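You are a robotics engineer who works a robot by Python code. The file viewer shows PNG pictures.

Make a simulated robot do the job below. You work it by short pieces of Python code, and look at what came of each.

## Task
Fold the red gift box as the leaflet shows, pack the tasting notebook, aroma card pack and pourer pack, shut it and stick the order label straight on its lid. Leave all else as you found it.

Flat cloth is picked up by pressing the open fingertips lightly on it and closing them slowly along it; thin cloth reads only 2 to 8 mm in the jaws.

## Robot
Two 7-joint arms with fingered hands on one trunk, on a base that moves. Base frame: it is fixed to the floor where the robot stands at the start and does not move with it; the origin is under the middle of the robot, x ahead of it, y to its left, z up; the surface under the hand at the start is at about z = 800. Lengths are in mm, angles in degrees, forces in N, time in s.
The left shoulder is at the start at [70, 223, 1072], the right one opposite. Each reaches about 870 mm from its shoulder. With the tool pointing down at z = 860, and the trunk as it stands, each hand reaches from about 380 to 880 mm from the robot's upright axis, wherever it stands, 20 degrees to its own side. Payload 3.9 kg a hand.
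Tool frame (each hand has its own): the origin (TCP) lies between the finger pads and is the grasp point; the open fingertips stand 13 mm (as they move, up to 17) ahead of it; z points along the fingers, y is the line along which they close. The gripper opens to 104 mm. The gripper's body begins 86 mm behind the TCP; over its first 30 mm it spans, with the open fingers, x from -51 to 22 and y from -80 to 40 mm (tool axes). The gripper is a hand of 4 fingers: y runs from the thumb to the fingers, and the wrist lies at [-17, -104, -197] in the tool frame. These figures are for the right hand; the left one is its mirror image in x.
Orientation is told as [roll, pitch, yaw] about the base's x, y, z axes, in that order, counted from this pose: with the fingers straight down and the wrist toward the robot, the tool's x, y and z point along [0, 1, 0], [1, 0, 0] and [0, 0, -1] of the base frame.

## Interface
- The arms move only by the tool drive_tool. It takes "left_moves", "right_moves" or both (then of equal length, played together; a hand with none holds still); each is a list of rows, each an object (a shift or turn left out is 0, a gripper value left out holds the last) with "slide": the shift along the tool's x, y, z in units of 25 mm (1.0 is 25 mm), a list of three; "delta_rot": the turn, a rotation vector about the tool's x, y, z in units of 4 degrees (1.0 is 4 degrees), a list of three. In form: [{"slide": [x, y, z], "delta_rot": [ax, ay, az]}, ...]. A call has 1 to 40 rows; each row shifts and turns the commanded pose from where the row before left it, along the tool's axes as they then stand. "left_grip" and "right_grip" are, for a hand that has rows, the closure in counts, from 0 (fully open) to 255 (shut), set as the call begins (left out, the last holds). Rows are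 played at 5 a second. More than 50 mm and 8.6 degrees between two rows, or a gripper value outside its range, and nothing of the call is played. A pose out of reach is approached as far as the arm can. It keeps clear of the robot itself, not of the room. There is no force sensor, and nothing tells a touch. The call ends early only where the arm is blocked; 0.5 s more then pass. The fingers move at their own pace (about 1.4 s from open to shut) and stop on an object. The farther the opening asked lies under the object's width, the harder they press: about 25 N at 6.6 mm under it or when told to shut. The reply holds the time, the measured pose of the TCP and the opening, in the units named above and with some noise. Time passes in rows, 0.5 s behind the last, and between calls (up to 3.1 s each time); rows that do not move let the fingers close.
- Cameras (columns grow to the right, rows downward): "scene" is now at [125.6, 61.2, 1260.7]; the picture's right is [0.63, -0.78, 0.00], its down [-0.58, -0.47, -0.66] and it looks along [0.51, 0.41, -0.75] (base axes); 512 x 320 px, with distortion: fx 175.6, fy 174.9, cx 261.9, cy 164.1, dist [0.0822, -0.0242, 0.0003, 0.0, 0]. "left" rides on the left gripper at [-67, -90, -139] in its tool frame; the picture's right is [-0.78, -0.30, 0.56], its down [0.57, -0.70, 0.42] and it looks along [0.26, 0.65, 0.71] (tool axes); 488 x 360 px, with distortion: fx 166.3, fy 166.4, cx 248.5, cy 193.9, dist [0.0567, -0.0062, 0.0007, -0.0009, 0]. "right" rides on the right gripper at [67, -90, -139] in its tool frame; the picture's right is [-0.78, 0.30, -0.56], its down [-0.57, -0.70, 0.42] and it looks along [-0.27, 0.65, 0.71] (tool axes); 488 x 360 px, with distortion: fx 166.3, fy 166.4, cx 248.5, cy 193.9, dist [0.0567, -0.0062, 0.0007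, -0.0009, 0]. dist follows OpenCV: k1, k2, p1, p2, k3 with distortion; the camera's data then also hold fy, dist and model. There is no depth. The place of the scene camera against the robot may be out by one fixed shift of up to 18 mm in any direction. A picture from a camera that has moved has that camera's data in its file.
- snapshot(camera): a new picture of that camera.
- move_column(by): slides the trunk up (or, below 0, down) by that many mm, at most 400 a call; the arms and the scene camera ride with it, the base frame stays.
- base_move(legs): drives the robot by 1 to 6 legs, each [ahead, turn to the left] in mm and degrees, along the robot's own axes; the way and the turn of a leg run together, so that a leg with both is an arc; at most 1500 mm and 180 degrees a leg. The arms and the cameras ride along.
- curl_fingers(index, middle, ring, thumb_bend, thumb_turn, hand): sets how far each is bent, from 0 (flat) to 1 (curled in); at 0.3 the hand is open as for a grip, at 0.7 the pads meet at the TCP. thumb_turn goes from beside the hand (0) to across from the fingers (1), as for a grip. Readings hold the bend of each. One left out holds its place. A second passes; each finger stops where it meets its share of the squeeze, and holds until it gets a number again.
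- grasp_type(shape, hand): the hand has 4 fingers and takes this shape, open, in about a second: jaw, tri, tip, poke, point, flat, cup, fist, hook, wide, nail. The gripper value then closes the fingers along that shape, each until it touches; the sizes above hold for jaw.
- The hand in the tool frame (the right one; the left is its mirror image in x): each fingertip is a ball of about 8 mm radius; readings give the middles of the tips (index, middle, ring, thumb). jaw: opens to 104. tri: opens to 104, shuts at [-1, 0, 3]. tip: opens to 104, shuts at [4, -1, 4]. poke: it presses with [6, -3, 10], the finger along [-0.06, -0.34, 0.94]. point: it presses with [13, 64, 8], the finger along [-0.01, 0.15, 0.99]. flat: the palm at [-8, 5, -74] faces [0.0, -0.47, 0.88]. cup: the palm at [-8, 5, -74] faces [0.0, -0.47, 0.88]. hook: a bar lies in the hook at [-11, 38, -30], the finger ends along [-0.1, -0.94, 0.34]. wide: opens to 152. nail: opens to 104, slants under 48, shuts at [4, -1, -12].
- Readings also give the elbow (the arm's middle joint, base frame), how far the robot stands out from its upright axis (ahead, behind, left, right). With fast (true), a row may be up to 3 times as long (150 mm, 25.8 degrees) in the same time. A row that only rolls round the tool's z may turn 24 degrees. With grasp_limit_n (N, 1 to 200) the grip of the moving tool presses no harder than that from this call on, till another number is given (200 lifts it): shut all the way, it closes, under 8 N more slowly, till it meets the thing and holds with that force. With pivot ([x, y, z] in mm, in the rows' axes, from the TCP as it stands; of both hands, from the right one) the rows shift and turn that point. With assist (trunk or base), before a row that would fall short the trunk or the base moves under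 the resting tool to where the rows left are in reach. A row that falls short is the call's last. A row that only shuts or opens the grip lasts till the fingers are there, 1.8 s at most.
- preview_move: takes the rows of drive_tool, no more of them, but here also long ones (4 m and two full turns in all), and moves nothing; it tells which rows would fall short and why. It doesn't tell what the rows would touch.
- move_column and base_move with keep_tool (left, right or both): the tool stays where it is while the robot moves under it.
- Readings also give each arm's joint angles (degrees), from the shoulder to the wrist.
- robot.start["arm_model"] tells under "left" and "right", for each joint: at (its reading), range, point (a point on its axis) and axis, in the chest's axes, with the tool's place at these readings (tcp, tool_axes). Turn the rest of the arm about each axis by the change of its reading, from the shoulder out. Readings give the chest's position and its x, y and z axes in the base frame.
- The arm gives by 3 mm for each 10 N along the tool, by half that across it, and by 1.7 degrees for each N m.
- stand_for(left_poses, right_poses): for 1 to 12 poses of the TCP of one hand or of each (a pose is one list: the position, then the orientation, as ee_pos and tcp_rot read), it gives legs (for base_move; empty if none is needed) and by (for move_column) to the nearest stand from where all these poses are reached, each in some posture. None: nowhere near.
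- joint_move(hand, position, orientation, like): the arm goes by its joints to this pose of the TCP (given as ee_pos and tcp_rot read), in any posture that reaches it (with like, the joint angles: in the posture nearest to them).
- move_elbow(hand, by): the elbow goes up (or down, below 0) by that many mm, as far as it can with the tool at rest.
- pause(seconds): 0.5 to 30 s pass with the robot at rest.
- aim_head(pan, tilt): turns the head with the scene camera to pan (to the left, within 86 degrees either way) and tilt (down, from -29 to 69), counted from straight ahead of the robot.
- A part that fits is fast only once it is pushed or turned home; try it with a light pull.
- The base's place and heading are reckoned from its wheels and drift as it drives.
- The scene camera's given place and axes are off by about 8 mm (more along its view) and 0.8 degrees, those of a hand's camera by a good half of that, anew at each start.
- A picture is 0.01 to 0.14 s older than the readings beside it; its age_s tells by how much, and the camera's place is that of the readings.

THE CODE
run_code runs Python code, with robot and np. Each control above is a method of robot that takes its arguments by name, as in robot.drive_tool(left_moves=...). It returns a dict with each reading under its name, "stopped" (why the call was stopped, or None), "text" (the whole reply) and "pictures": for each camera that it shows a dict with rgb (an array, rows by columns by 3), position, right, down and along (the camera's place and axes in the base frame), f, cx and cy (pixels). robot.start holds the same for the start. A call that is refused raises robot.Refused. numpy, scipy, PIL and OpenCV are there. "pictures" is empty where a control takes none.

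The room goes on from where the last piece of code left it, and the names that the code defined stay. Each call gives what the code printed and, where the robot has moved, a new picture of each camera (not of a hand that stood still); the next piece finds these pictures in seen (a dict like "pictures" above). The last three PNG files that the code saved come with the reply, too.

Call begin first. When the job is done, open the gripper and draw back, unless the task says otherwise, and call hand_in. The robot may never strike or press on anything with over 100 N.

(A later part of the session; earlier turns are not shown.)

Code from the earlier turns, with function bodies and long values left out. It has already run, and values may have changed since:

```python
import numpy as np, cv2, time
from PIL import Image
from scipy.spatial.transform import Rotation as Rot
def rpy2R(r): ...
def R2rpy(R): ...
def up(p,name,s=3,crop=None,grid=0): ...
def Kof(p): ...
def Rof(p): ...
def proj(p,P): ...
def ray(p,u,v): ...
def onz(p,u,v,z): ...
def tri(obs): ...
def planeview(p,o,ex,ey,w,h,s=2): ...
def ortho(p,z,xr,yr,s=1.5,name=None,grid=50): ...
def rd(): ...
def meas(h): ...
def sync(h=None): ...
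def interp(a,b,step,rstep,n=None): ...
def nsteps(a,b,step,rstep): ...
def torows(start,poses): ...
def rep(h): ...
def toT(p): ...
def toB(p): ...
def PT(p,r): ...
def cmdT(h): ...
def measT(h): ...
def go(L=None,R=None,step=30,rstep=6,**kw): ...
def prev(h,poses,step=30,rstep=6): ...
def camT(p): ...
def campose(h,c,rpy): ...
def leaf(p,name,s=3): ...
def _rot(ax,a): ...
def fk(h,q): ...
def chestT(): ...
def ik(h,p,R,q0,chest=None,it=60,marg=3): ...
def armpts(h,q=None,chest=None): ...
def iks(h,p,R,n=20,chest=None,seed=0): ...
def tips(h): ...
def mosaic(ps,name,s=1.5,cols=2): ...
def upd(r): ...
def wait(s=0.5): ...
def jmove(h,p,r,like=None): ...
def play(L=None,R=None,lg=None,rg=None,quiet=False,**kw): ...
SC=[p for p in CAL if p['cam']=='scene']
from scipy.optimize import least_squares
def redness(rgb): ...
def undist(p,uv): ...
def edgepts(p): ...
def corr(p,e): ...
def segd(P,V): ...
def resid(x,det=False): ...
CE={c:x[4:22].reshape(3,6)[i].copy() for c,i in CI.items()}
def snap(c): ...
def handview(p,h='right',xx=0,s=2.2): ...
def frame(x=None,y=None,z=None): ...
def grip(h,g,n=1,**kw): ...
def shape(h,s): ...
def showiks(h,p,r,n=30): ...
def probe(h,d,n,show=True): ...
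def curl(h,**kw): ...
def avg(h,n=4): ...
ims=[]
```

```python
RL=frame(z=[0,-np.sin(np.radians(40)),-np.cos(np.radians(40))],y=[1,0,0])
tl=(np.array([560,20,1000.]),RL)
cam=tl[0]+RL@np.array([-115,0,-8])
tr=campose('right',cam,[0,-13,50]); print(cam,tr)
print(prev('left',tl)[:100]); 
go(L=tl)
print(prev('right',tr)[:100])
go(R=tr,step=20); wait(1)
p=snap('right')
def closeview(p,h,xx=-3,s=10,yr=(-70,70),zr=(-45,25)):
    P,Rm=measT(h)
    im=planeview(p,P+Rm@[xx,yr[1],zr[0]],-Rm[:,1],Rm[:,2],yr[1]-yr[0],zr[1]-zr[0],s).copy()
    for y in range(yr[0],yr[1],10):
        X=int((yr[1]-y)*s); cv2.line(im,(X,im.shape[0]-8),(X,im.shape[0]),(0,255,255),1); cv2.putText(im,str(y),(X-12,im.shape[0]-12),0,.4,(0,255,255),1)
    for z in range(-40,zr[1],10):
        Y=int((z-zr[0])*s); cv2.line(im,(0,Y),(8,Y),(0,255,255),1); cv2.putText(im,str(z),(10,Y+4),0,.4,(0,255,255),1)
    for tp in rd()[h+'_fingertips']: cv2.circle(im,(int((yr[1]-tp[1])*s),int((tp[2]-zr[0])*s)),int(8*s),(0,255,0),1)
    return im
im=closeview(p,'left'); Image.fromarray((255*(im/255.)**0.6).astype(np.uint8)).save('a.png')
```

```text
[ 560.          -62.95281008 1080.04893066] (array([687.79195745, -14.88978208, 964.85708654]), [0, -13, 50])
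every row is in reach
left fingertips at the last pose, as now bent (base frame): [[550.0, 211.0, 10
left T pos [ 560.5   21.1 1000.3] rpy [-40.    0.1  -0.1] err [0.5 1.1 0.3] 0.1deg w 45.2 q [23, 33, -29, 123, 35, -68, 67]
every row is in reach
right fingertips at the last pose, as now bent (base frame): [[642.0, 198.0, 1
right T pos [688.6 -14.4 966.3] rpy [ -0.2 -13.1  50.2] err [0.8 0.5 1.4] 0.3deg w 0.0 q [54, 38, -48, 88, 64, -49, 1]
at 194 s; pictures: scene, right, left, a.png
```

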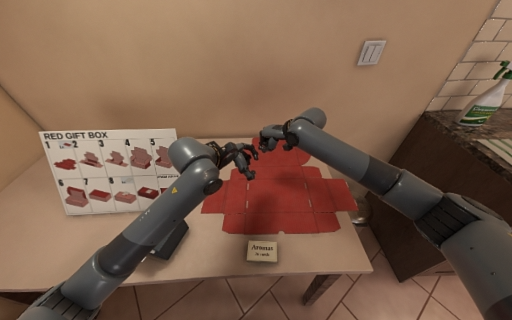

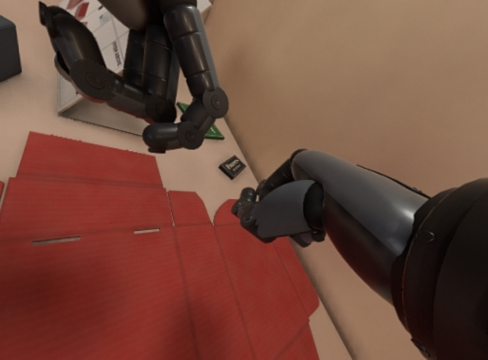

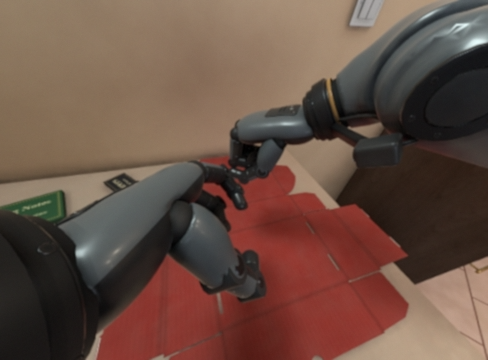

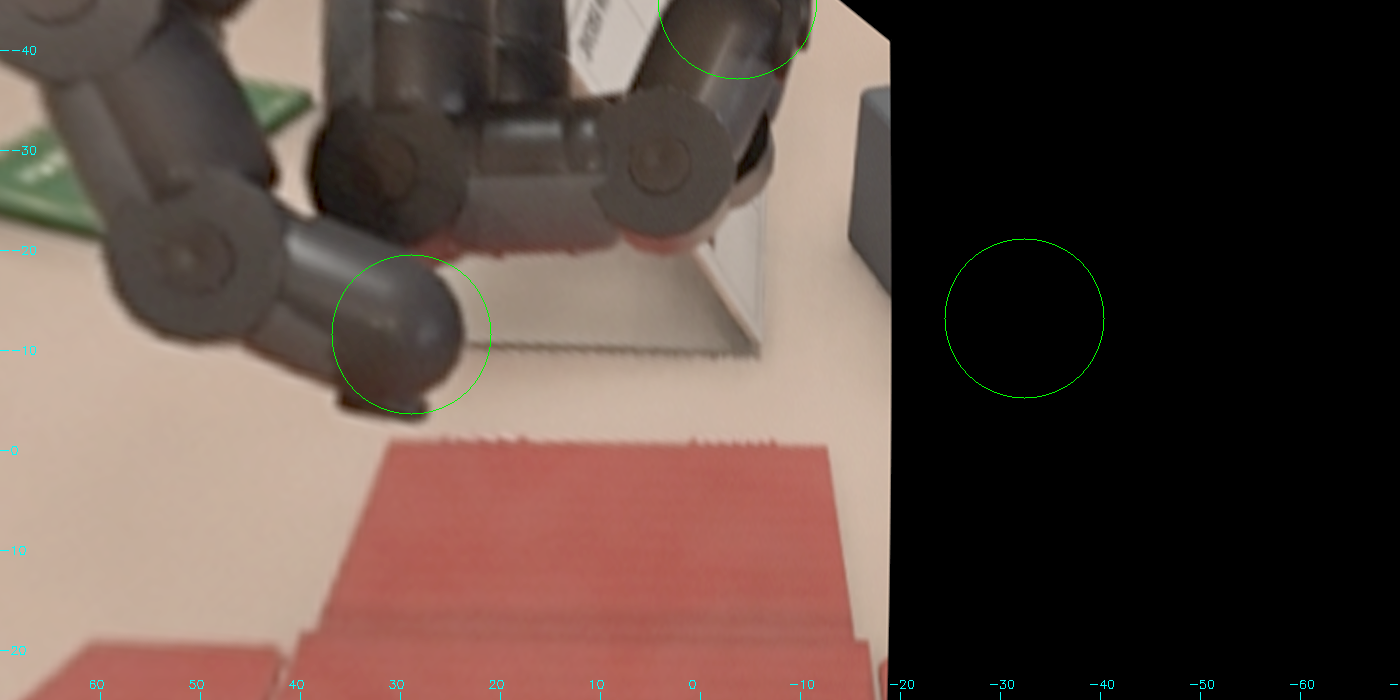

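```python
go(R=([520,-260,1000],[0,0,20]))
go(L=([590,20,950],[0,0,-60]))
shape('left','jaw'); grip('left',0); shape('right','jaw')
lib5=r'''
def _H(o,ax,a):
    M=np.eye(4);R=_rot(np.array(ax,float),np.radians(a));M[:3,:3]=R;M[:3,3]=np.array(o)-R@np.array(o,float);return M
BOX=dict(x=599.3,y=-61.6,z=802,yaw=0.2,roll=0,pitch=0,front=0,back=0,lid=0,tuck=0,
  fearL=0,fearR=0,bearL=0,bearR=0,sideL=0,sideR=0,spL=0,spR=0,inL=0,inR=0,wingL=0,wingR=0)
def boxpanels(B,frames=False):
    M0=np.eye(4);M0[:3,:3]=Rot.from_euler('xyz',[B['roll'],B['pitch'],B['yaw']],degrees=True).as_matrix();M0[:3,3]=[B['x'],B['y'],B['z']]
    b=84.3;P={}
    P['base']=(M0,[(-b,-131.5),(-b,131.5),(b,131.5),(b,-131.5)])
    F=M0@_H([-b,0,0],[0,1,0],B['front']); P['front']=(F,[(-b,-127.5),(-b,127.5),(-165.8,127.5),(-165.8,11),(-158,8),(-155,0),(-158,-8),(-165.8,-11),(-165.8,-127.5)])
    K=M0@_H([b,0,0],[0,-1,0],B['back']); P['back']=(K,[(b,-127.5),(b,127.5),(166.5,127.5),(166.5,-127.5)])
    Ld=K@_H([166.5,0,0],[0,-1,0],B['lid']); P['lid']=(Ld,[(166.5,-119),(166.5,119),(329.7,119),(329.7,-119)])
    T=Ld@_H([329.7,0,0],[0,-1,0],B['tuck']); P['tuck']=(T,[(329.7,-114),(329.7,114),(389,114),(399,110),(403.7,100),(403.7,-100),(399,-110),(389,-114)])
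    for n,s in (('L',1),('R',-1)):
        m=lambda l:[(u,v*s) for u,v in l]
        ear=[(87,127.5),(87,203),(91,208),(147.5,208),(159.5,183),(163,127.5)]
        P['fear'+n]=(F@_H([0,127.5*s,0],[s,0,0],B['fear'+n]),m([(-u,v) for u,v in ear]))
        P['bear'+n]=(K@_H([0,127.5*s,0],[s,0,0],B['bear'+n]),m(ear))
        S=M0@_H([0,131.5*s,0],[s,0,0],B['side'+n]); P['side'+n]=(S,m([(-85,131.5),(-85,212.5),(85,212.5),(85,131.5)]))
        S2=S@_H([0,212.5*s,0],[s,0,0],B['sp'+n]); P['sp'+n]=(S2,m([(-81.5,212.5),(-81.5,220.5),(81.5,220.5),(81.5,212.5)]))
        S3=S2@_H([0,220.5*s,0],[s,0,0],B['in'+n]); P['in'+n]=(S3,m([(-81.3,220.5),(-78.5,298.6),(78.5,298.6),(81.3,220.5)]))
        P['wing'+n]=(Ld@_H([0,119*s,0],[s,0,0],B['wing'+n]),m([(167,119),(170,134),(179,150),(201,171),(236.4,191.6),(297.6,191.6),(323,119)]))
    if frames: return {k:v[0] for k,v in P.items()}
    return {k:np.array([(M@[u,v,0,1])[:3] for u,v in pl]) for k,(M,pl) in P.items()}
def bpt(panel,u,v,w=0,B=None):
    return (boxpanels(B or BOX,True)[panel]@[u,v,w,1])[:3]
def overlay(p,B=None,s=3,crop=None,only=None,gam=1,grid=0,pts=None):
    im=up(p,None,s,crop,grid); x0,y0=crop[:2] if crop else (0,0)
    if gam!=1: im=(255*(im/255.)**gam).astype(np.uint8)
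    ov=im.copy()
    for k,V in boxpanels(B or BOX).items():
        if only is not None and not any(k.startswith(o) for o in only): continue
        for a,b in zip(V,np.roll(V,-1,0)):
            uv=proj(p,a+np.linspace(0,1,8)[:,None]*(b-a))
            if np.isnan(uv).any(): continue
            cv2.polylines(ov,[np.round(((uv-[x0,y0])+.5)*s*4-2).astype(np.int32)],False,(0,255,255),1,cv2.LINE_AA,2)
    if pts is not None:
        for uv in proj(p,pts):
            if not np.isnan(uv).any(): cv2.circle(ov,tuple(np.round(((uv-[x0,y0])+.5)*s).astype(int).tolist()),3,(0,255,0),-1)
    return cv2.addWeighted(im,.45,ov,.55,0)
def save(im,name): Image.fromarray(im).save(name)
'''
open('lib5.py','w').write(lib5); exec(lib5)
s=snap('scene')
sc0=corr(SC[0],CE['scene']); sc1=corr(SC[1],CE['scene'])
print('cabinet floor corner',onz(sc1,400,281,0),'top corner',tri([(sc0,443,86),(sc1,425,112)]))
print('table FR corner',onz(sc1,372,270,800),onz(sc0,393,256,800),'front edge',onz(sc1,250,276,800),onz(sc1,100,284,800),'BR',onz(sc1,312,135,800))
save(overlay(s,crop=(150,110,400,290),s=5),'a.png')
```

```text
right T pos [ 520.5 -261.3  999.1] rpy [-0.  -0.4 19.9] err [ 0.5 -1.3 -0.9] 0.4deg w 0.0 q [17, 88, -21, 132, 65, -55, 35]
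left T pos [590.5  19.8 949.1] rpy [  0.    0.  -60.5] err [ 0.5 -0.2 -0.9] 0.5deg w 45.2 q [48, 39, -43, 103, 64, -69, -2]
cabinet floor corner [ 490.28802241 -894.85612921    0.        ] top corner (array([1028.20572603, -832.28827077,  924.07237241]), [array([0.3, 0. ]), array([-0.3, -0.1])])
table FR corner [ 332.61439426 -320.68934095  800.        ] [ 328.2917334  -315.67060282  800.        ] front edge [313.66972884  37.63013152 800.        ] [304.88574038 455.74445213 800.        ] BR [1017.99824137 -289.13131982  800.        ]
at 202 s; pictures: scene, right, left, a.png
```

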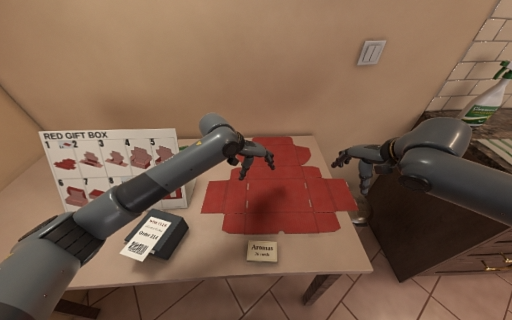

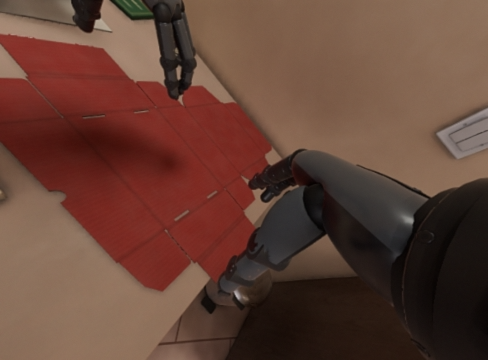

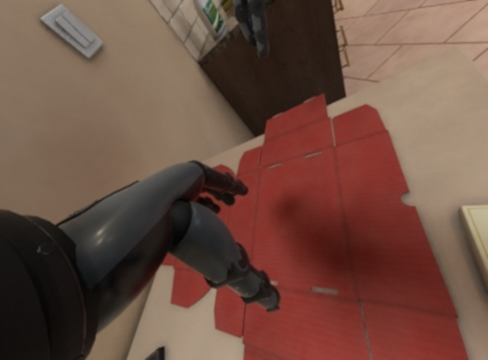

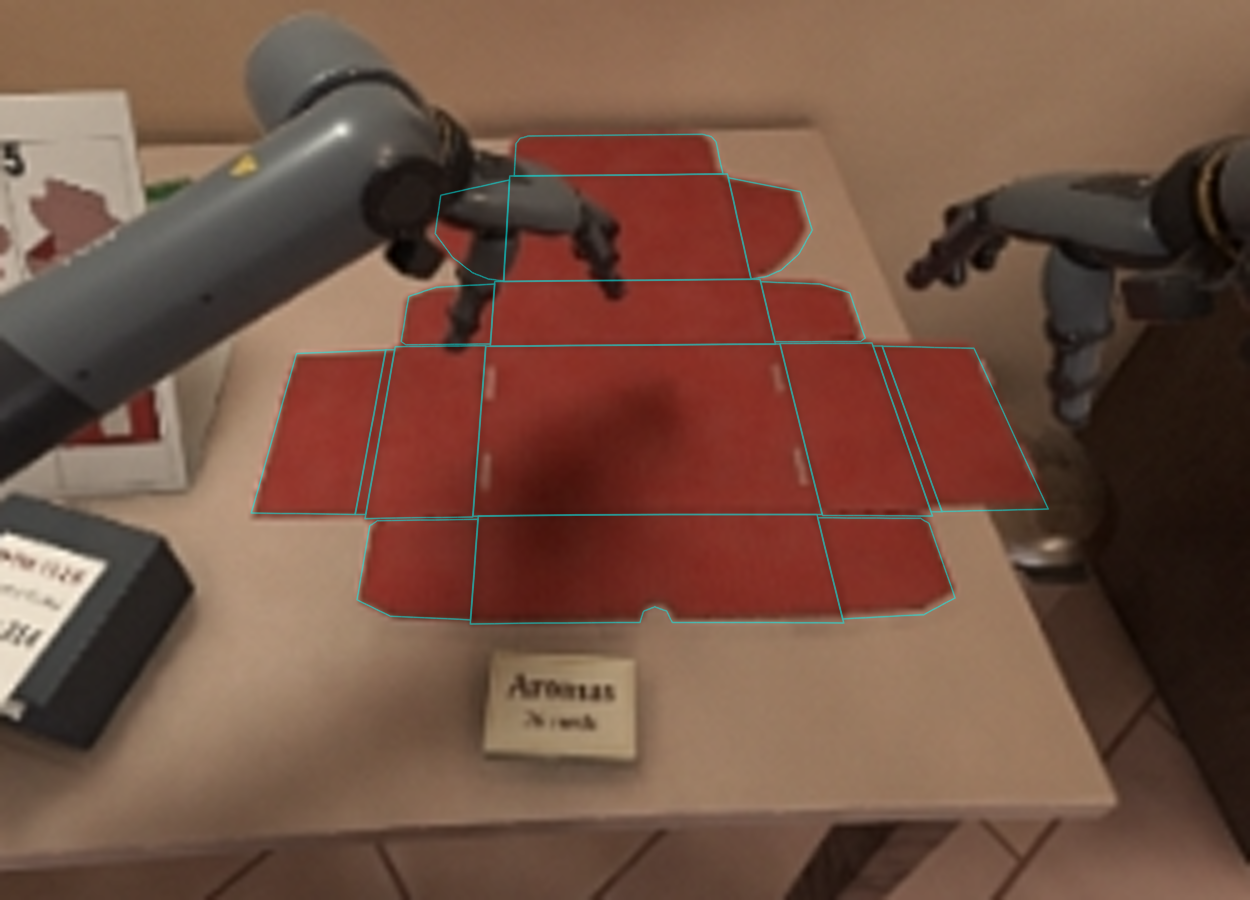

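```python
go(R=([440,-400,980],[0,0,0]))
shape('right','nail'); grip('right',145); curl('right',index=0.95)
go(L=([610,-10,830],[0,0,-75]),step=20)
go(L=([610,-10,816],[0,0,-75]),step=5); avg('left',2)
go(L=([610,-10,812],[0,0,-75]),step=3); avg('left',2)
go(L=([610,-70,812],[0,0,-75]),step=6)
BOX['y']=-121.6
s=snap('scene');save(overlay(s,crop=(150,110,400,290),s=4),'a.png')
```

```text
right T pos [ 441.  -397.8  980.3] rpy [ 0.1 -0.1  0.2] err [1.  2.2 0.3] 0.2deg w 103.4 q [-37, 75, 26, 136, 58, -58, 34]
right [0.81, 0.93, 0.95, 0.41, 1.0] [[8.1, 2.3, -24.1], [-10.9, -4.3, -46.0], [-29.9, -7.1, -53.8], [0.7, -30.8, -12.0]]
left T pos [610.7 -10.8 831.3] rpy [ -0.1   0.3 -75. ] err [ 0.7 -0.8  1.3] 0.3deg w 104.0 q [49, 27, -50, 79, 72, -60, -30]
left T pos [610.4 -11.2 817.7] rpy [ -0.1   0.2 -75. ] err [ 0.4 -1.2  1.7] 0.2deg w 104.0 q [48, 26, -51, 78, 71, -59, -31]
left avg [610.3 -11.1 818.2] err [ 0.3 -1.1  2.2] tips [[614.0, -70.9, 814.5], [636.9, -65.9, 814.1], [659.1, -59.1, 817.0], [595.3, 46.4, 817.3]]
left T pos [611.6 -11.1 814. ] rpy [  0.   -0.2 -75.1] err [ 1.6 -1.1  2. ] 0.2deg w 104.0 q [48, 26, -50, 78, 71, -58, -32]
left avg [611.6 -11.3 813.9] err [ 1.6 -1.3  1.9] tips [[615.2, -71.1, 810.8], [638.1, -66.2, 810.4], [660.3, -59.4, 813.3], [596.7, 46.2, 812.5]]
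left T pos [610.3 -69.8 816.2] rpy [  0.2  -0.4 -74.9] err [0.3 0.2 4.2] 0.5deg w 103.8 q [51, 18, -53, 72, 68, -56, -28]
at 216 s; pictures: scene, right, left, a.png
```

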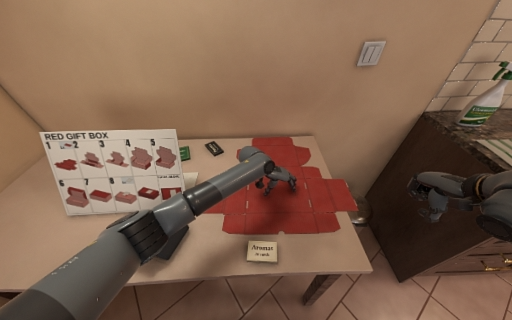

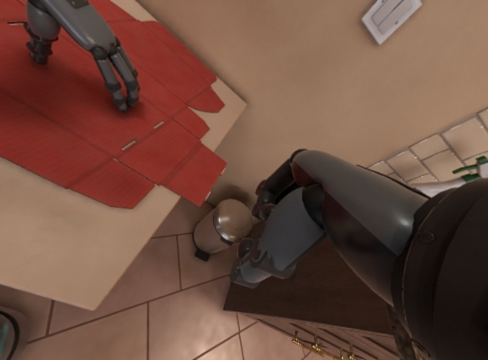

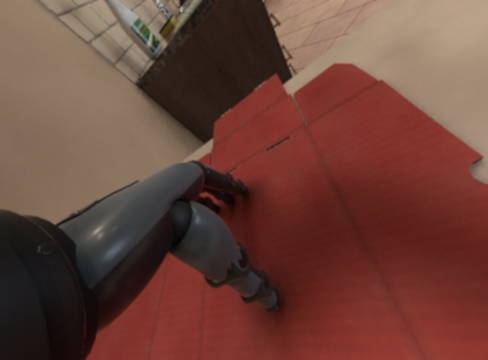

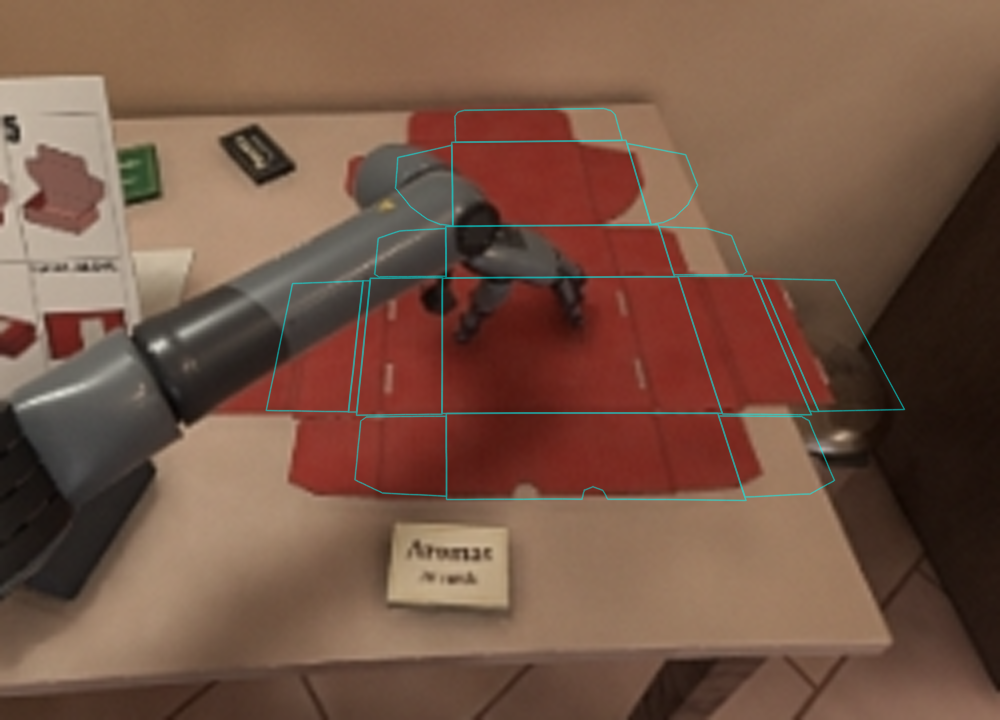

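```python
go(L=([610,-50,860],[0,0,-80]),step=15)
shape('left','wide'); wait(); print(rd()['left_fingertips'])
def tipz(h,Rm=None):
    Rm=cmdT(h)[1] if Rm is None else Rm
    return np.array(rd()[h+'_fingertips'])@Rm.T
z0=811-tipz('left')[:,2].min(); print(z0,tipz('left'))
go(L=([610,-50,z0+4],[0,0,-80]),step=10)
probe('left',[0,0,-2],5)
```

```text
left T pos [609.6 -51.4 861.6] rpy [  0.2  -0.1 -80.2] err [-0.4 -1.4  1.6] 0.3deg w 103.9 q [53, 23, -50, 77, 73, -63, -32]
[[-14.7, 83.4, -15.4], [11.3, 83.7, -13.0], [37.0, 83.0, -16.4], [-0.3, -84.0, -13.5]]
798.0 [[ 5.58404814e-03 -8.46855948e+01  1.54000000e+01]
 [ 2.56626801e+01 -8.04661845e+01  1.30000000e+01]
 [ 5.08506856e+01 -7.53140609e+01  1.64000000e+01]
 [-1.48818892e+01  8.26717568e+01  1.35000000e+01]]
left T pos [609.6 -48.8 801.8] rpy [  0.1   0.  -80.1] err [-0.4  1.2 -0.2] 0.1deg w 152.0 q [51, 20, -53, 69, 74, -58, -38]
[610. -50. 800.] err [-0.1 -0.2  1.5] tipz [816.9 814.5 818.  815. ] w 152.0 [-14.7, 83.4, -15.4] [-0.3, -84.0, -13.5]
[610. -50. 798.] err [-1.2  1.5  0.3] tipz [813.8 811.5 814.9 811.7] w 152.0 [-14.7, 83.4, -15.4] [-0.3, -84.0, -13.5]
[610. -50. 796.] err [-0.8 -0.7  1. ] tipz [812.5 810.1 813.7 810.4] w 152.1 [-14.7, 83.4, -15.4] [-0.3, -84.0, -13.5]
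[610. -50. 794.] err [-0.7 -0.7  2.5] tipz [812.3 811.2 813.4 809.6] w 152.1 [-14.7, 83.4, -15.4] [-0.3, -84.0, -13.5]
[610. -50. 792.] err [-1.  -0.2  3.8] tipz [811.7 810.6 813.  810.5] w 152.1 [-14.7, 83.4, -15.4] [-0.2, -84.4, -15.3]
at 223 s; pictures: scene, left
```

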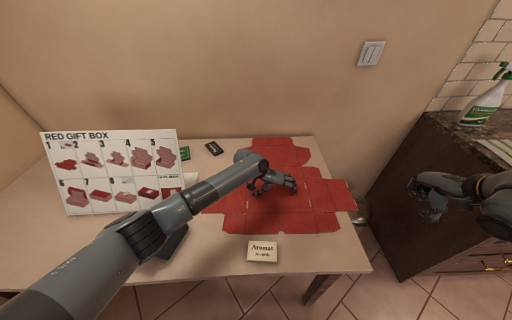

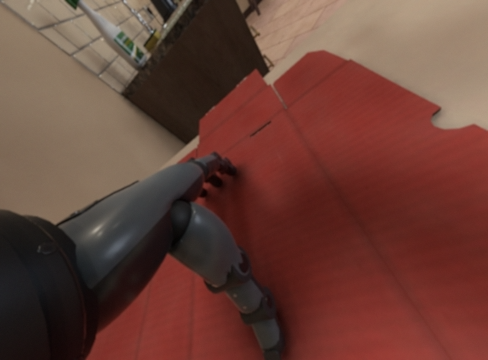

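```python
go(L=([610,-90,792],[0,0,-80]),step=5)
BOX['y']=-101.6
s=snap('scene');save(overlay(s,crop=(150,110,400,290),s=4),'a.png')
```

```text
left T pos [609.4 -88.3 796. ] rpy [  0.3  -0.6 -80. ] err [-0.6  1.7  4. ] 0.7deg w 152.1 q [54, 13, -54, 63, 72, -56, -37]
at 225 s; pictures: scene, left, a.png
```

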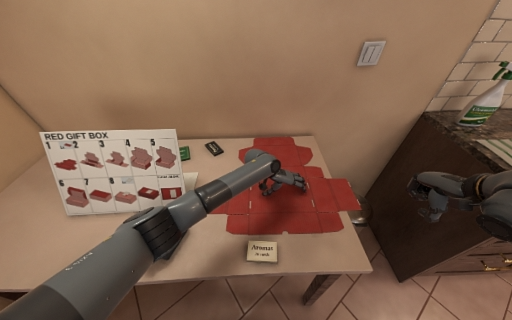

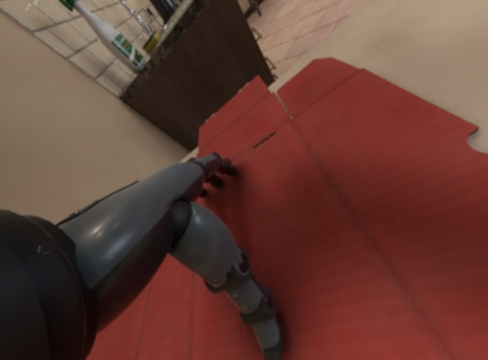

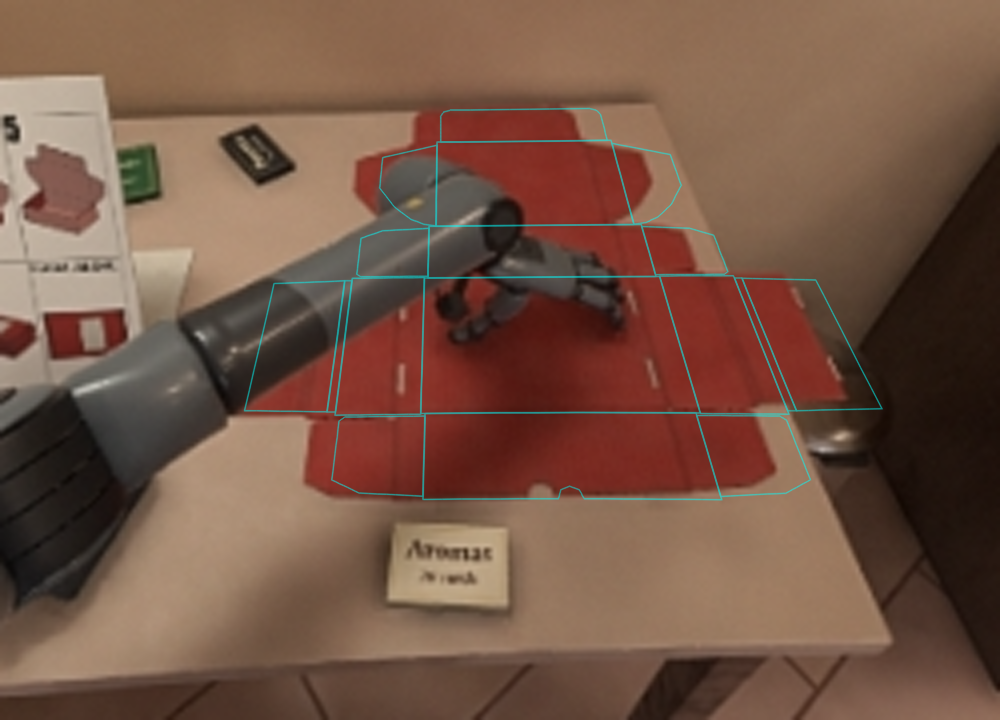

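```python
go(L=([610,-90,850],[0,0,-80]),step=15)
print(np.round(armpts('left')[0]))
BOX['y']=-73
for pit in (-90,-70,-55):
  for Y in (-348,-485):
    q,e,a=ik('right',[550,Y,801],[0,pit,60],rd()['right_joint angles']); print(pit,Y,np.round(q),round(e,1),round(a,1),np.round(armpts('right',q)[0][3]))
r=snap('right'); save(overlay(r,s=3),'a.png')
```

```text
left T pos [607.2 -89.4 850.5] rpy [  0.3   0.  -80. ] err [-2.8  0.6  0.5] 0.3deg w 152.1 q [56, 17, -52, 71, 71, -61, -31]
[[  70.  153. 1203.]
 [  87.  220. 1212.]
 [ 159.  235. 1165.]
 [ 336.  241. 1063.]
 [ 421.  167. 1052.]
 [ 606.   16. 1048.]
 [ 612.  -17. 1004.]]
-90 -348 [ 31.  27. -99.   5.  68. 112.  43.] 40.0 7.9 [ 224. -317.  971.]
-90 -485 [  27.   42.   62.    5.  109. -112. -107.] 88.6 18.2 [ 205. -427. 1040.]
-70 -348 [  43.   40. -139.   28.   88.  110.   32.] 19.0 1.5 [ 253. -377. 1029.]
-70 -485 [  24.   36.   54.   28.  102. -111. -103.] 76.3 8.6 [ 201. -406. 1014.]
-55 -348 [  17.   36.   11.   47.  124.  -88. -104.] 0.0 0.0 [ 186. -393.  994.]
-55 -485 [  27.   39.   50.   28.   90. -109. -105.] 60.1 3.3 [ 217. -410. 1030.]
at 226 s; pictures: scene, left, a.png
```

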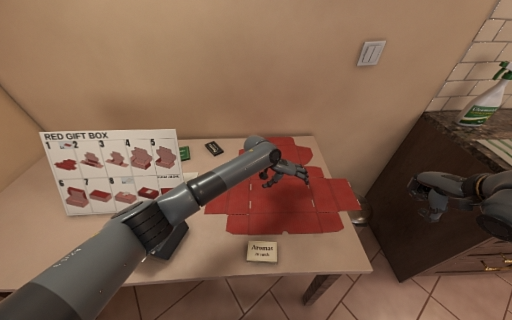

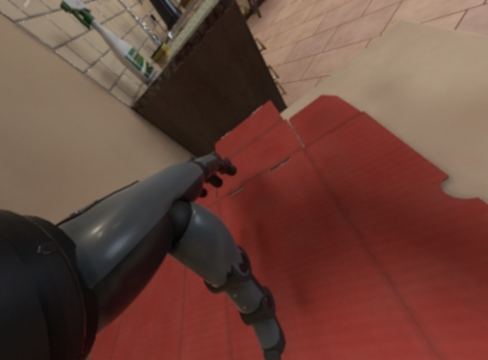

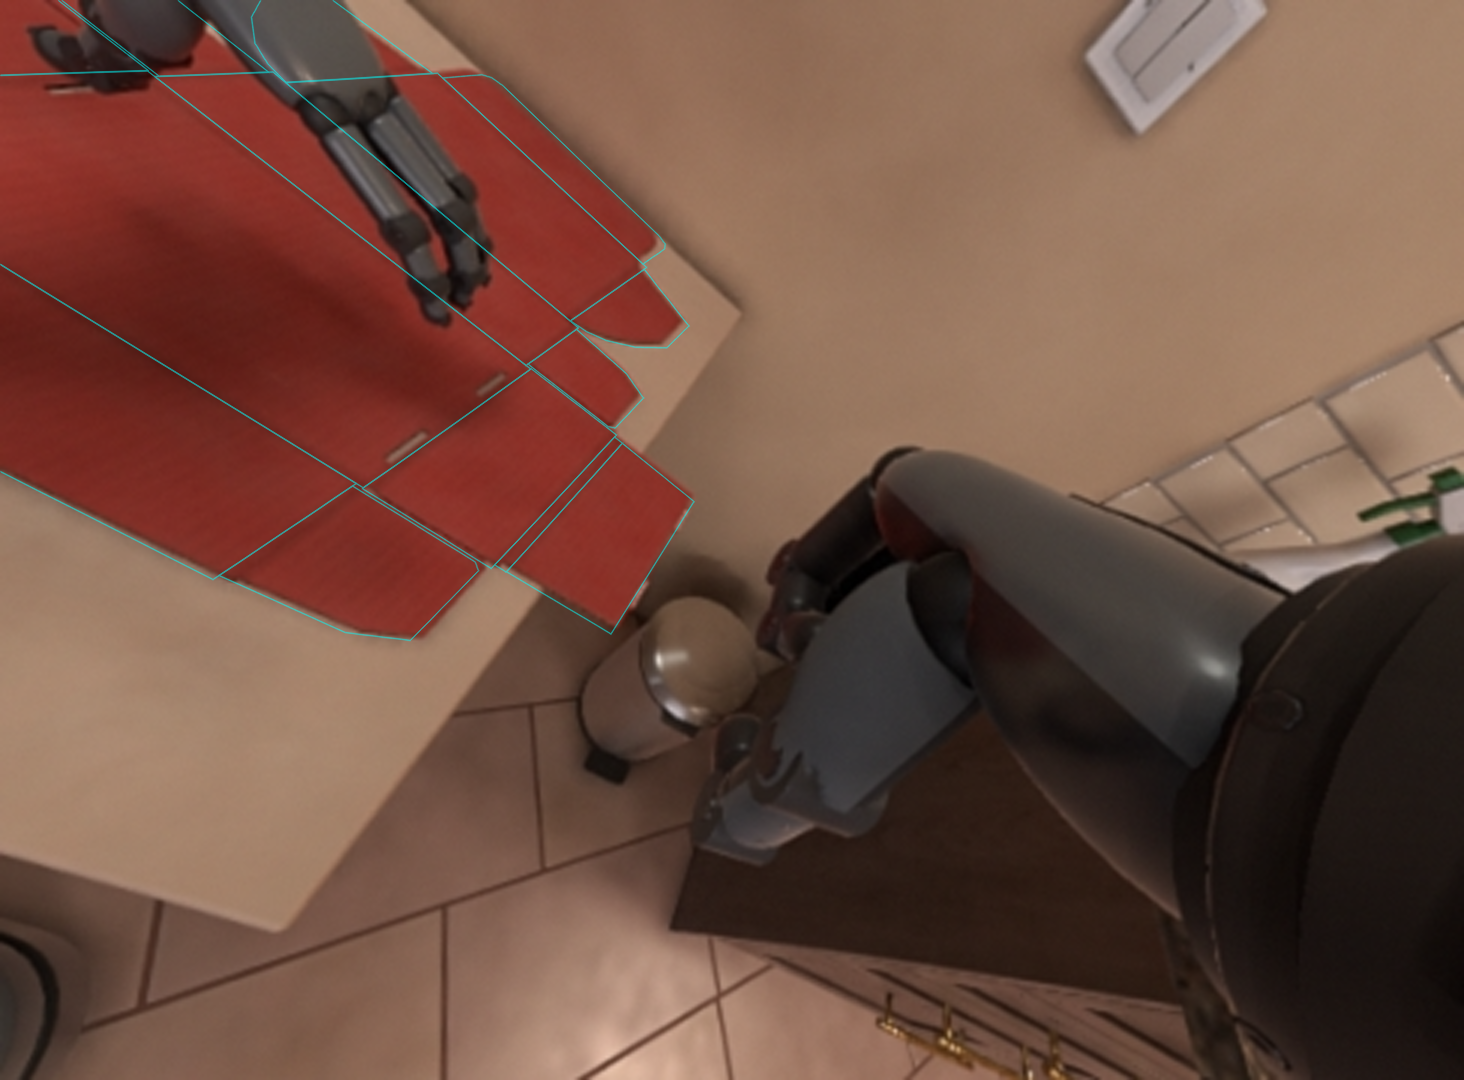

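```python
c,C=chestT()
for cz in (1200,1100,1020):
  ch=(np.array([c[0],c[1],cz]),C)
  for pit,yaw in ((-80,30),(-65,30),(-80,45),(-65,45)):
    o=[]
    for Y in (-348,-485):
        q,e,a=ik('right',[560,Y,801],[0,pit,yaw],[10,40,-20,70,100,-40,-60],chest=ch); o.append((np.round(q).astype(int).tolist(),round(e),np.round(armpts('right',q,ch)[0][3]).astype(int).tolist()))
    print(cz,pit,yaw,o)
```

```text
1200 -80 30 [([7, 20, 27, 51, 140, -80, -122], 0, [136, -331, 938]), ([26, 27, 81, 28, 89, -102, -115], 35, [208, -372, 988])]
1200 -65 30 [([-3, 23, 19, 73, 134, -60, -110], 0, [84, -347, 937]), ([19, 39, 27, 26, 132, -84, -116], 0, [187, -409, 1007])]
1200 -80 45 [([30, 24, 69, 21, 89, -106, -119], 3, [234, -351, 992]), ([29, 40, 75, 9, 87, -110, -116], 68, [210, -421, 1034])]
1200 -65 45 [([9, 31, 16, 54, 135, -77, -109], 0, [144, -377, 964]), ([32, 43, 61, 9, 87, -103, -116], 39, [225, -426, 1053])]
1100 -80 30 [([-4, 20, 25, 81, 142, -63, -109], 0, [77, -333, 831]), ([9, 35, 32, 49, 144, -81, -108], 0, [142, -400, 880])]
1100 -65 30 [([-10, 29, 19, 95, 133, -47, -96], 0, [46, -371, 851]), ([0, 40, 27, 67, 139, -66, -98], 0, [99, -418, 886])]
1100 -80 45 [([5, 29, 21, 66, 144, -78, -104], 0, [124, -371, 855]), ([32, 33, 77, 32, 90, -111, -98], 16, [230, -389, 917])]
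1100 -65 45 [([-1, 36, 16, 80, 138, -65, -95], 0, [94, -402, 872]), ([18, 47, 21, 39, 136, -89, -100], 0, [179, -435, 930])]
1020 -80 30 [([-8, 23, 26, 97, 141, -53, -99], 0, [57, -347, 757]), ([2, 36, 33, 70, 146, -69, -98], 0, [104, -406, 796])]
1020 -65 30 [([-13, 35, 21, 107, 130, -39, -82], 0, [33, -396, 789]), ([-5, 43, 30, 81, 138, -58, -87], 0, [75, -432, 818])]
1020 -80 45 [([0, 32, 23, 83, 146, -68, -95], 0, [98, -386, 781]), ([15, 45, 28, 46, 146, -90, -95], 0, [167, -431, 840])]
1020 -65 45 [([-4, 41, 20, 93, 138, -58, -84], 0, [78, -420, 806]), ([8, 50, 24, 60, 141, -79, -88], 0, [135, -451, 850])]
at 226 s; pictures: none, as the robot has not moved
```

```python
go(L=([560,20,1060],[0,0,-60]))
go(R=([480,-470,1000],[0,-20,10]))
shape('right','jaw')
upd(robot.move_column(by=-100)); sync()
t=[([490,-480,880],[0,-55,25]),([490,-460,801],[0,-80,30]),([575,-346,801],[0,-80,30]),([575,-480,801],[0,-80,30])]
print(prev('right',t)[:300])
go(R=t[:2]); print(np.round(armpts('right')[0]), rd()['chest position'])
```

```text
left T pos [ 560.6   19.9 1059.7] rpy [ -0.2   0.1 -60.1] err [ 0.6 -0.1 -0.3] 0.2deg w 152.1 q [54, 42, -36, 112, 71, -80, 6]
right T pos [ 478.9 -468.6  998.4] rpy [ -0.2 -20.3  10. ] err [-1.1  1.4 -1.6] 0.4deg w 25.7 q [-38, 66, 33, 125, 74, -38, 0]
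every row is in reach
right fingertips at the last pose, as now bent (base frame): [[698.0, -251.0, 856.0], [717.0, -264.0, 857.0], [733.0, -283.0, 858.0], [693.0, -275.0, 740.0]]
right T pos [ 489.7 -460.   799.1] rpy [ -0.4 -80.1  30.4] err [-0.3  0.  -1.9] 0.1deg w 100.3 q [-3, 21, 44, 72, 135, -81, -100]
[[  70. -154. 1103.]
 [  69. -224. 1103.]
 [  64. -255. 1022.]
 [  75. -348.  840.]
 [ 140. -433.  803.]
 [ 314. -581.  731.]
 [ 356. -557.  755.]] [0.2, -0.4, 1102.9]
at 235 s; pictures: scene, right, left
```

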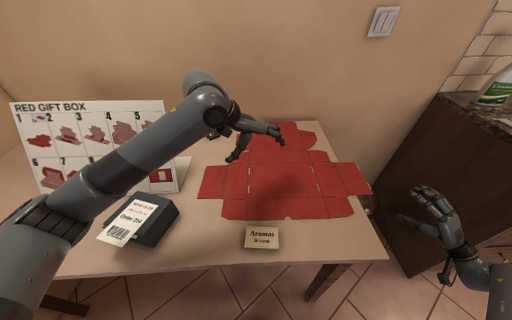

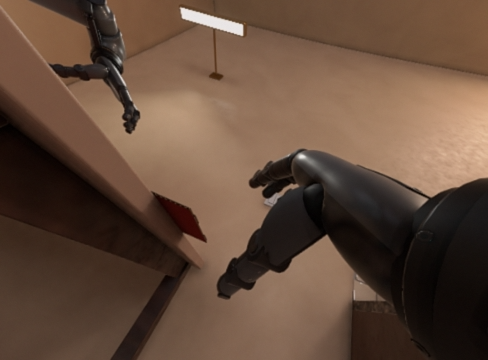

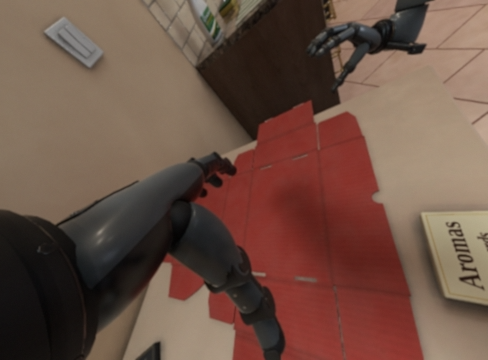

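```python
grip('right',120)
go(R=([570,-349,801],[0,-80,30]),step=15)
grip('right',255,grasp_limit_n=20); wait(); print(rd()['right_gripper_width'],tips('right'))
a=snap('right')
go(R=([570,-420,801],[0,-80,30]),step=8)
BOX['y']=-144
s=snap('scene');save(overlay(s,crop=(170,100,470,280),s=4),'a.png')
```

```text
right T pos [ 568.7 -350.9  798.6] rpy [  0.1 -79.7  29.9] err [-1.3 -1.9 -2.4] 0.3deg w 55.1 q [1, 12, 34, 81, 129, -68, -103]
0.9 [[ 569.55196075 -341.80013206  805.48328541]
 [ 578.32073572 -358.67601344  804.941794  ]
 [ 584.41569317 -376.74586766  802.8919496 ]
 [ 569.37611717 -350.22891359  790.32364422]]
right T pos [ 568.8 -420.5  797.4] rpy [  0.2 -79.8  29.8] err [-1.2 -0.5 -3.6] 0.2deg w 0.2 q [7, 20, 40, 67, 131, -76, -103]
at 244 s; pictures: scene, right, a.png
```

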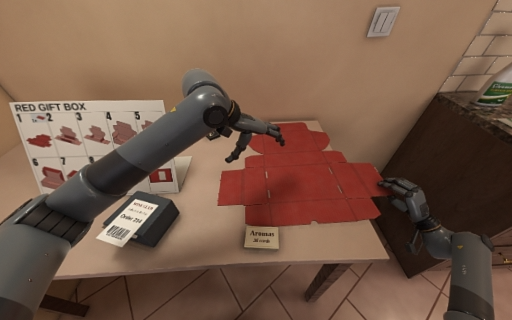

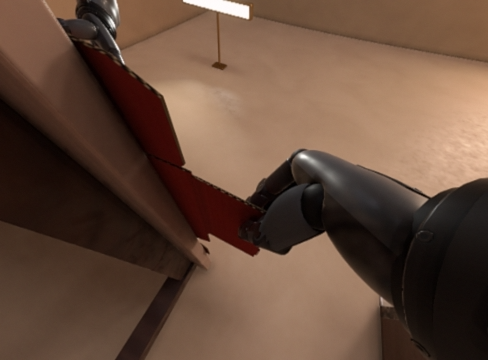

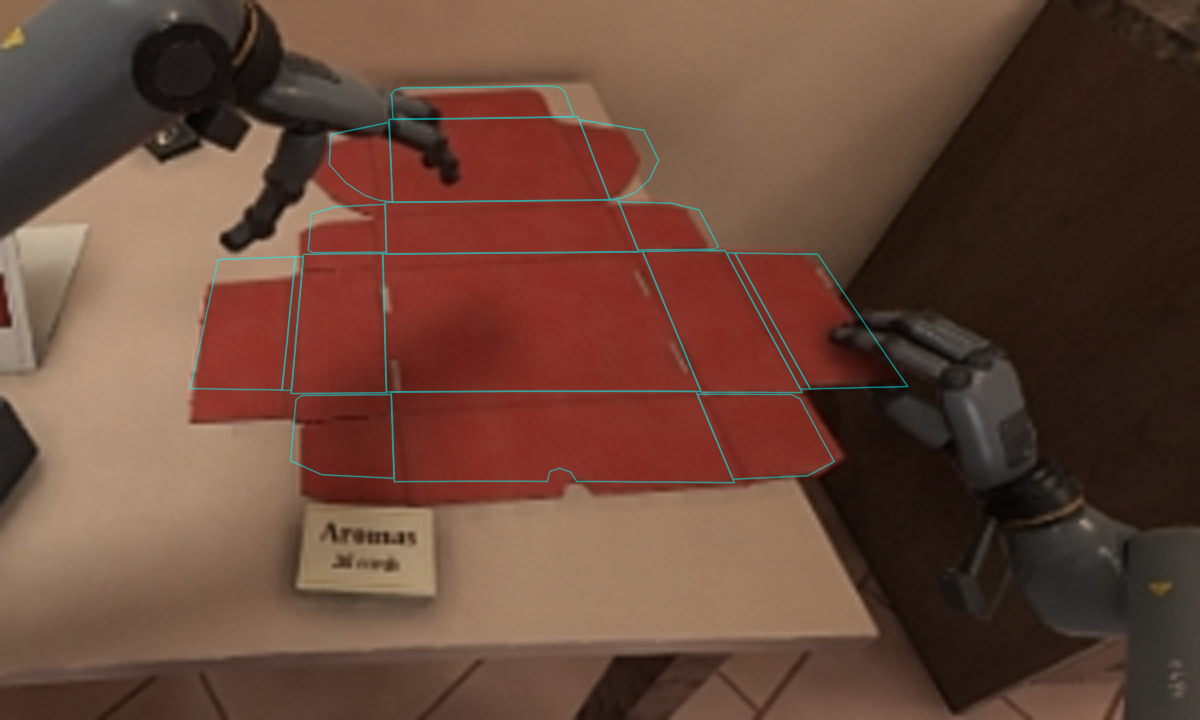

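```python
go(R=([574,-478,804],[0,-80,18]),step=6,grasp_limit_n=200)
def samples(B,only=None,ds=6):
    out=[];nm=[]
    for k,V in boxpanels(B).items():
        for a,b in zip(V,np.roll(V,-1,0)): out.append((a,b)); nm.append(k)
    return out,nm
def fitbox(views,keys,B=None,fs=(6,2,1),prior=None):
    """fit BOX params so that red/table boundary points lie on projected panel edges"""
    B=dict(B or BOX)
    Es=[]
    for p in views:
        e=edgepts(p); Es.append(undist(p,e)*p['f'] if len(e) else np.zeros((0,2)))
    def res(v):
        b=dict(B); b.update(zip(keys,v)); sg=np.array(samples(b)[0]); o=[]
        for p,E in zip(views,Es):
            c=(sg-p['position'])@Rof(p).T; ok=(c[...,2]>20).all(1); c=c[ok]; u=c[...,:2]/c[...,2:]*p['f']
            A=u[:,0];D=u[:,1]-A
            t=np.clip(((E[:,None]-A)*D).sum(-1)/((D*D).sum(-1)+1e-9),0,1)
            o.append(np.linalg.norm(E[:,None]-A-t[...,None]*D,axis=-1).min(1))
        return np.concatenate(o)
    v=np.array([B[k] for k in keys],float)
    for f in fs: v=least_squares(res,v,loss='cauchy',f_scale=f,diff_step=None,max_nfev=30).x
    r=res(v); B.update(zip(keys,[float(a) for a in v])); print({k:round(B[k],1) for k in keys},'median px %.2f n %d'%(np.median(r),len(r)))
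    return B
BOX.update(x=585,y=-205,yaw=3)
s=snap('scene'); l=snap('left')
BOX=fitbox([s,l],['x','y','yaw'])
save(overlay(s,crop=(170,100,470,280),s=4),'a.png')
```

```text
right T pos [ 573.1 -478.4  802.6] rpy [ -1.3 -80.1  19.9] err [-0.9 -0.4 -1.4] 0.7deg w 0.1 q [6, 20, 44, 67, 132, -69, -107]
{'x': 600.0, 'y': -202.5, 'yaw': 2.7} median px 0.18 n 610
at 247 s; pictures: scene, right, a.png
```

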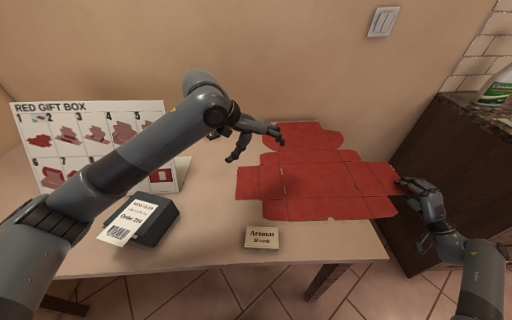

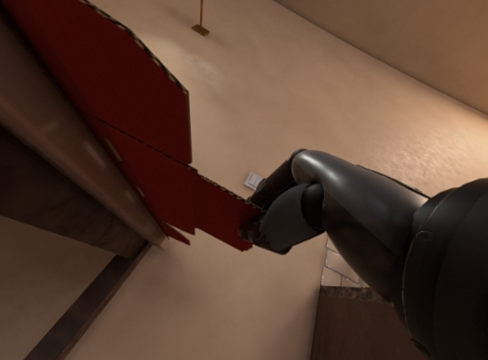

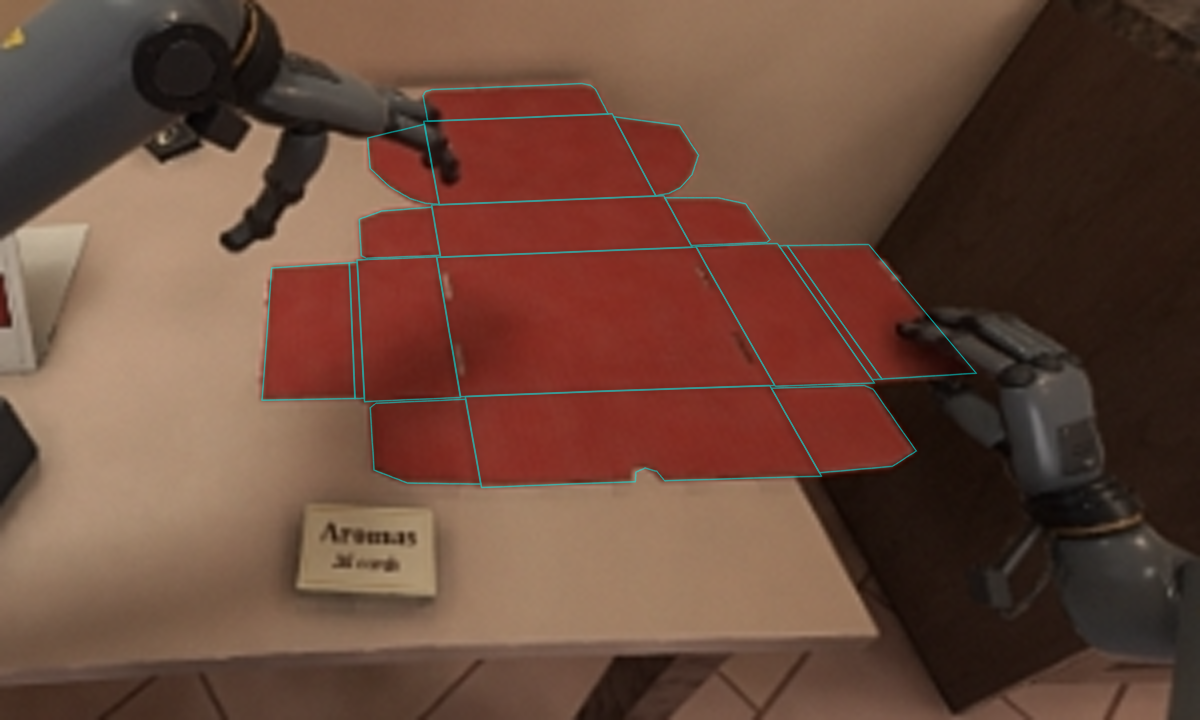

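```python
grip('right',100)
go(R=[([490,-520,804],[0,-80,18]),([450,-480,900],[0,-45,10]),([420,-380,900],[0,-20,3])],step=25)
upd(robot.move_column(by=60)); sync()
def bf(u,v,z):
    a=np.radians(BOX['yaw']); return np.array([BOX['x']+u*np.cos(a)-v*np.sin(a),BOX['y']+u*np.sin(a)+v*np.cos(a),z])
go(L=[(bf(5,35,880),[0,0,-78]),(bf(5,35,806),[0,0,-78])],step=20)
go(L=(bf(5,35,792),[0,0,-78]),step=4)
shape('right','nail'); grip('right',145); curl('right',index=0.95); wait()
def at(h,p,rpy,tip):
    Rm=rpy2R(rpy) if np.shape(rpy)==(3,) else rpy
    return (np.array(p,float)-Rm@np.array(tip,float),Rm)
TH_R=np.array(rd()['right_fingertips'][3]); print(TH_R)
go(R=at('right',bf(-190,-128,850),[0,-20,3],TH_R),step=20)
s=snap('scene'); r=snap('right'); BOX=fitbox([s,r],['x','y','yaw'])
save(overlay(r,s=2),'a.png')
```

```text
right T pos [ 421.7 -379.6  898.5] rpy [  0.2 -19.9   2.8] err [ 1.7  0.4 -1.5] 0.3deg w 62.8 q [-67, 72, 37, 144, 27, -27, 53]
left T pos [ 602.9 -165.5  807.8] rpy [  0.4   0.2 -77.9] err [-0.4  1.8  1.8] 0.5deg w 152.1 q [61, 6, -56, 60, 68, -56, -25]
left T pos [ 604.8 -166.7  796.1] rpy [  0.5  -0.2 -77.9] err [1.5 0.6 4.1] 0.5deg w 152.1 q [61, 5, -56, 57, 69, -55, -27]
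right [0.82, 0.93, 0.95, 0.41, 1.0] [[9.3, 0.3, -26.9], [-11.5, -3.7, -46.1], [-29.8, -7.4, -53.7], [-0.6, -31.1, -13.1]]
[ -0.6 -31.1 -13.1]
right T pos [ 450.8 -337.9  849.4] rpy [  0.2 -20.    3.1] err [ 0.8 -0.8  1.1] 0.3deg w 25.6 q [-37, 63, -4, 133, 1, -30, 57]
{'x': 599.6, 'y': -202.3, 'yaw': 2.5} median px 0.10 n 570
at 265 s; pictures: scene, right, left, a.png
```

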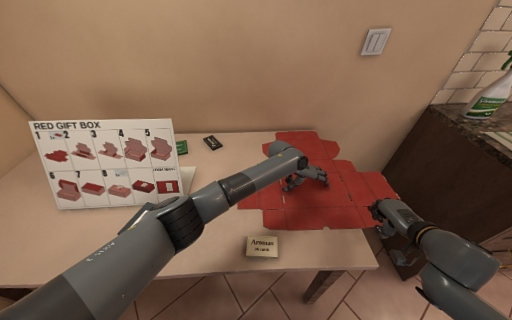

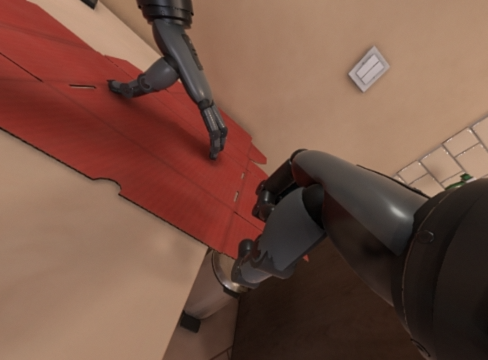

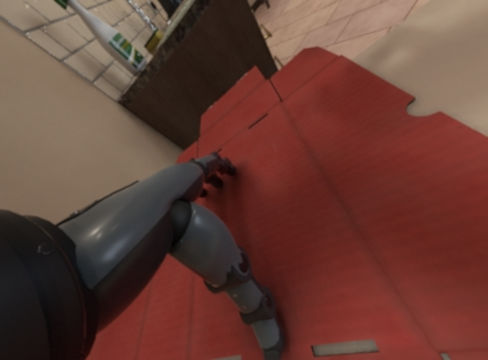

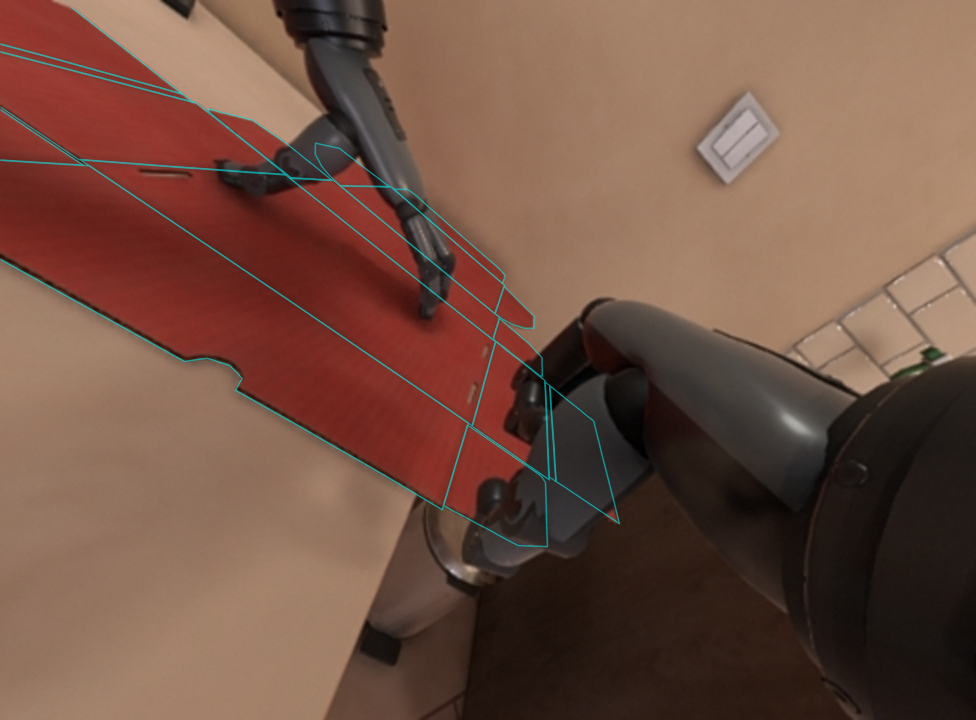

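```python
RP=[0,-20,3]
print(onz(r,205,253,800),onz(r,165,359,800))
def fw(th,r,v,off=-11): return bpt('front',-(84.3+r),v,off,dict(BOX,front=th))
go(R=[at('right',bf(-188,-127,789),RP,TH_R),at('right',bf(-160,-127,789),RP,TH_R)],step=8)
ims=[snap('right')]
go(R=[at('right',fw(t,75,-127),RP,TH_R) for t in (5,15,25,35)],step=5)
BOX['front']=35
s=snap('scene'); r=snap('right'); BOX=fitbox([s,r],['x','y','yaw','front'])
mosaic([up(ims[0],None,1.5),overlay(r,s=1.5,only=['front','fear'])],'a.png',1)
```

```text
[ 431.91391066 -320.55692789  800.        ] [ 352.23987405 -326.05902423  800.        ]
right T pos [ 477.  -334.1  788.4] rpy [  0.2 -19.9   3.1] err [-2.  -0.2  1.1] 0.3deg w 25.6 q [-26, 56, -14, 121, -4, -28, 55]
right T pos [ 485.9 -333.8  833.6] rpy [  0.2 -20.2   3.3] err [-1.1 -0.2 -0.7] 0.5deg w 27.3 q [-26, 62, -11, 127, 2, -32, 56]
{'x': 599.0, 'y': -203.5, 'yaw': 2.8, 'front': 29.0} median px 0.30 n 240
at 270 s; pictures: scene, right, left, a.png
```

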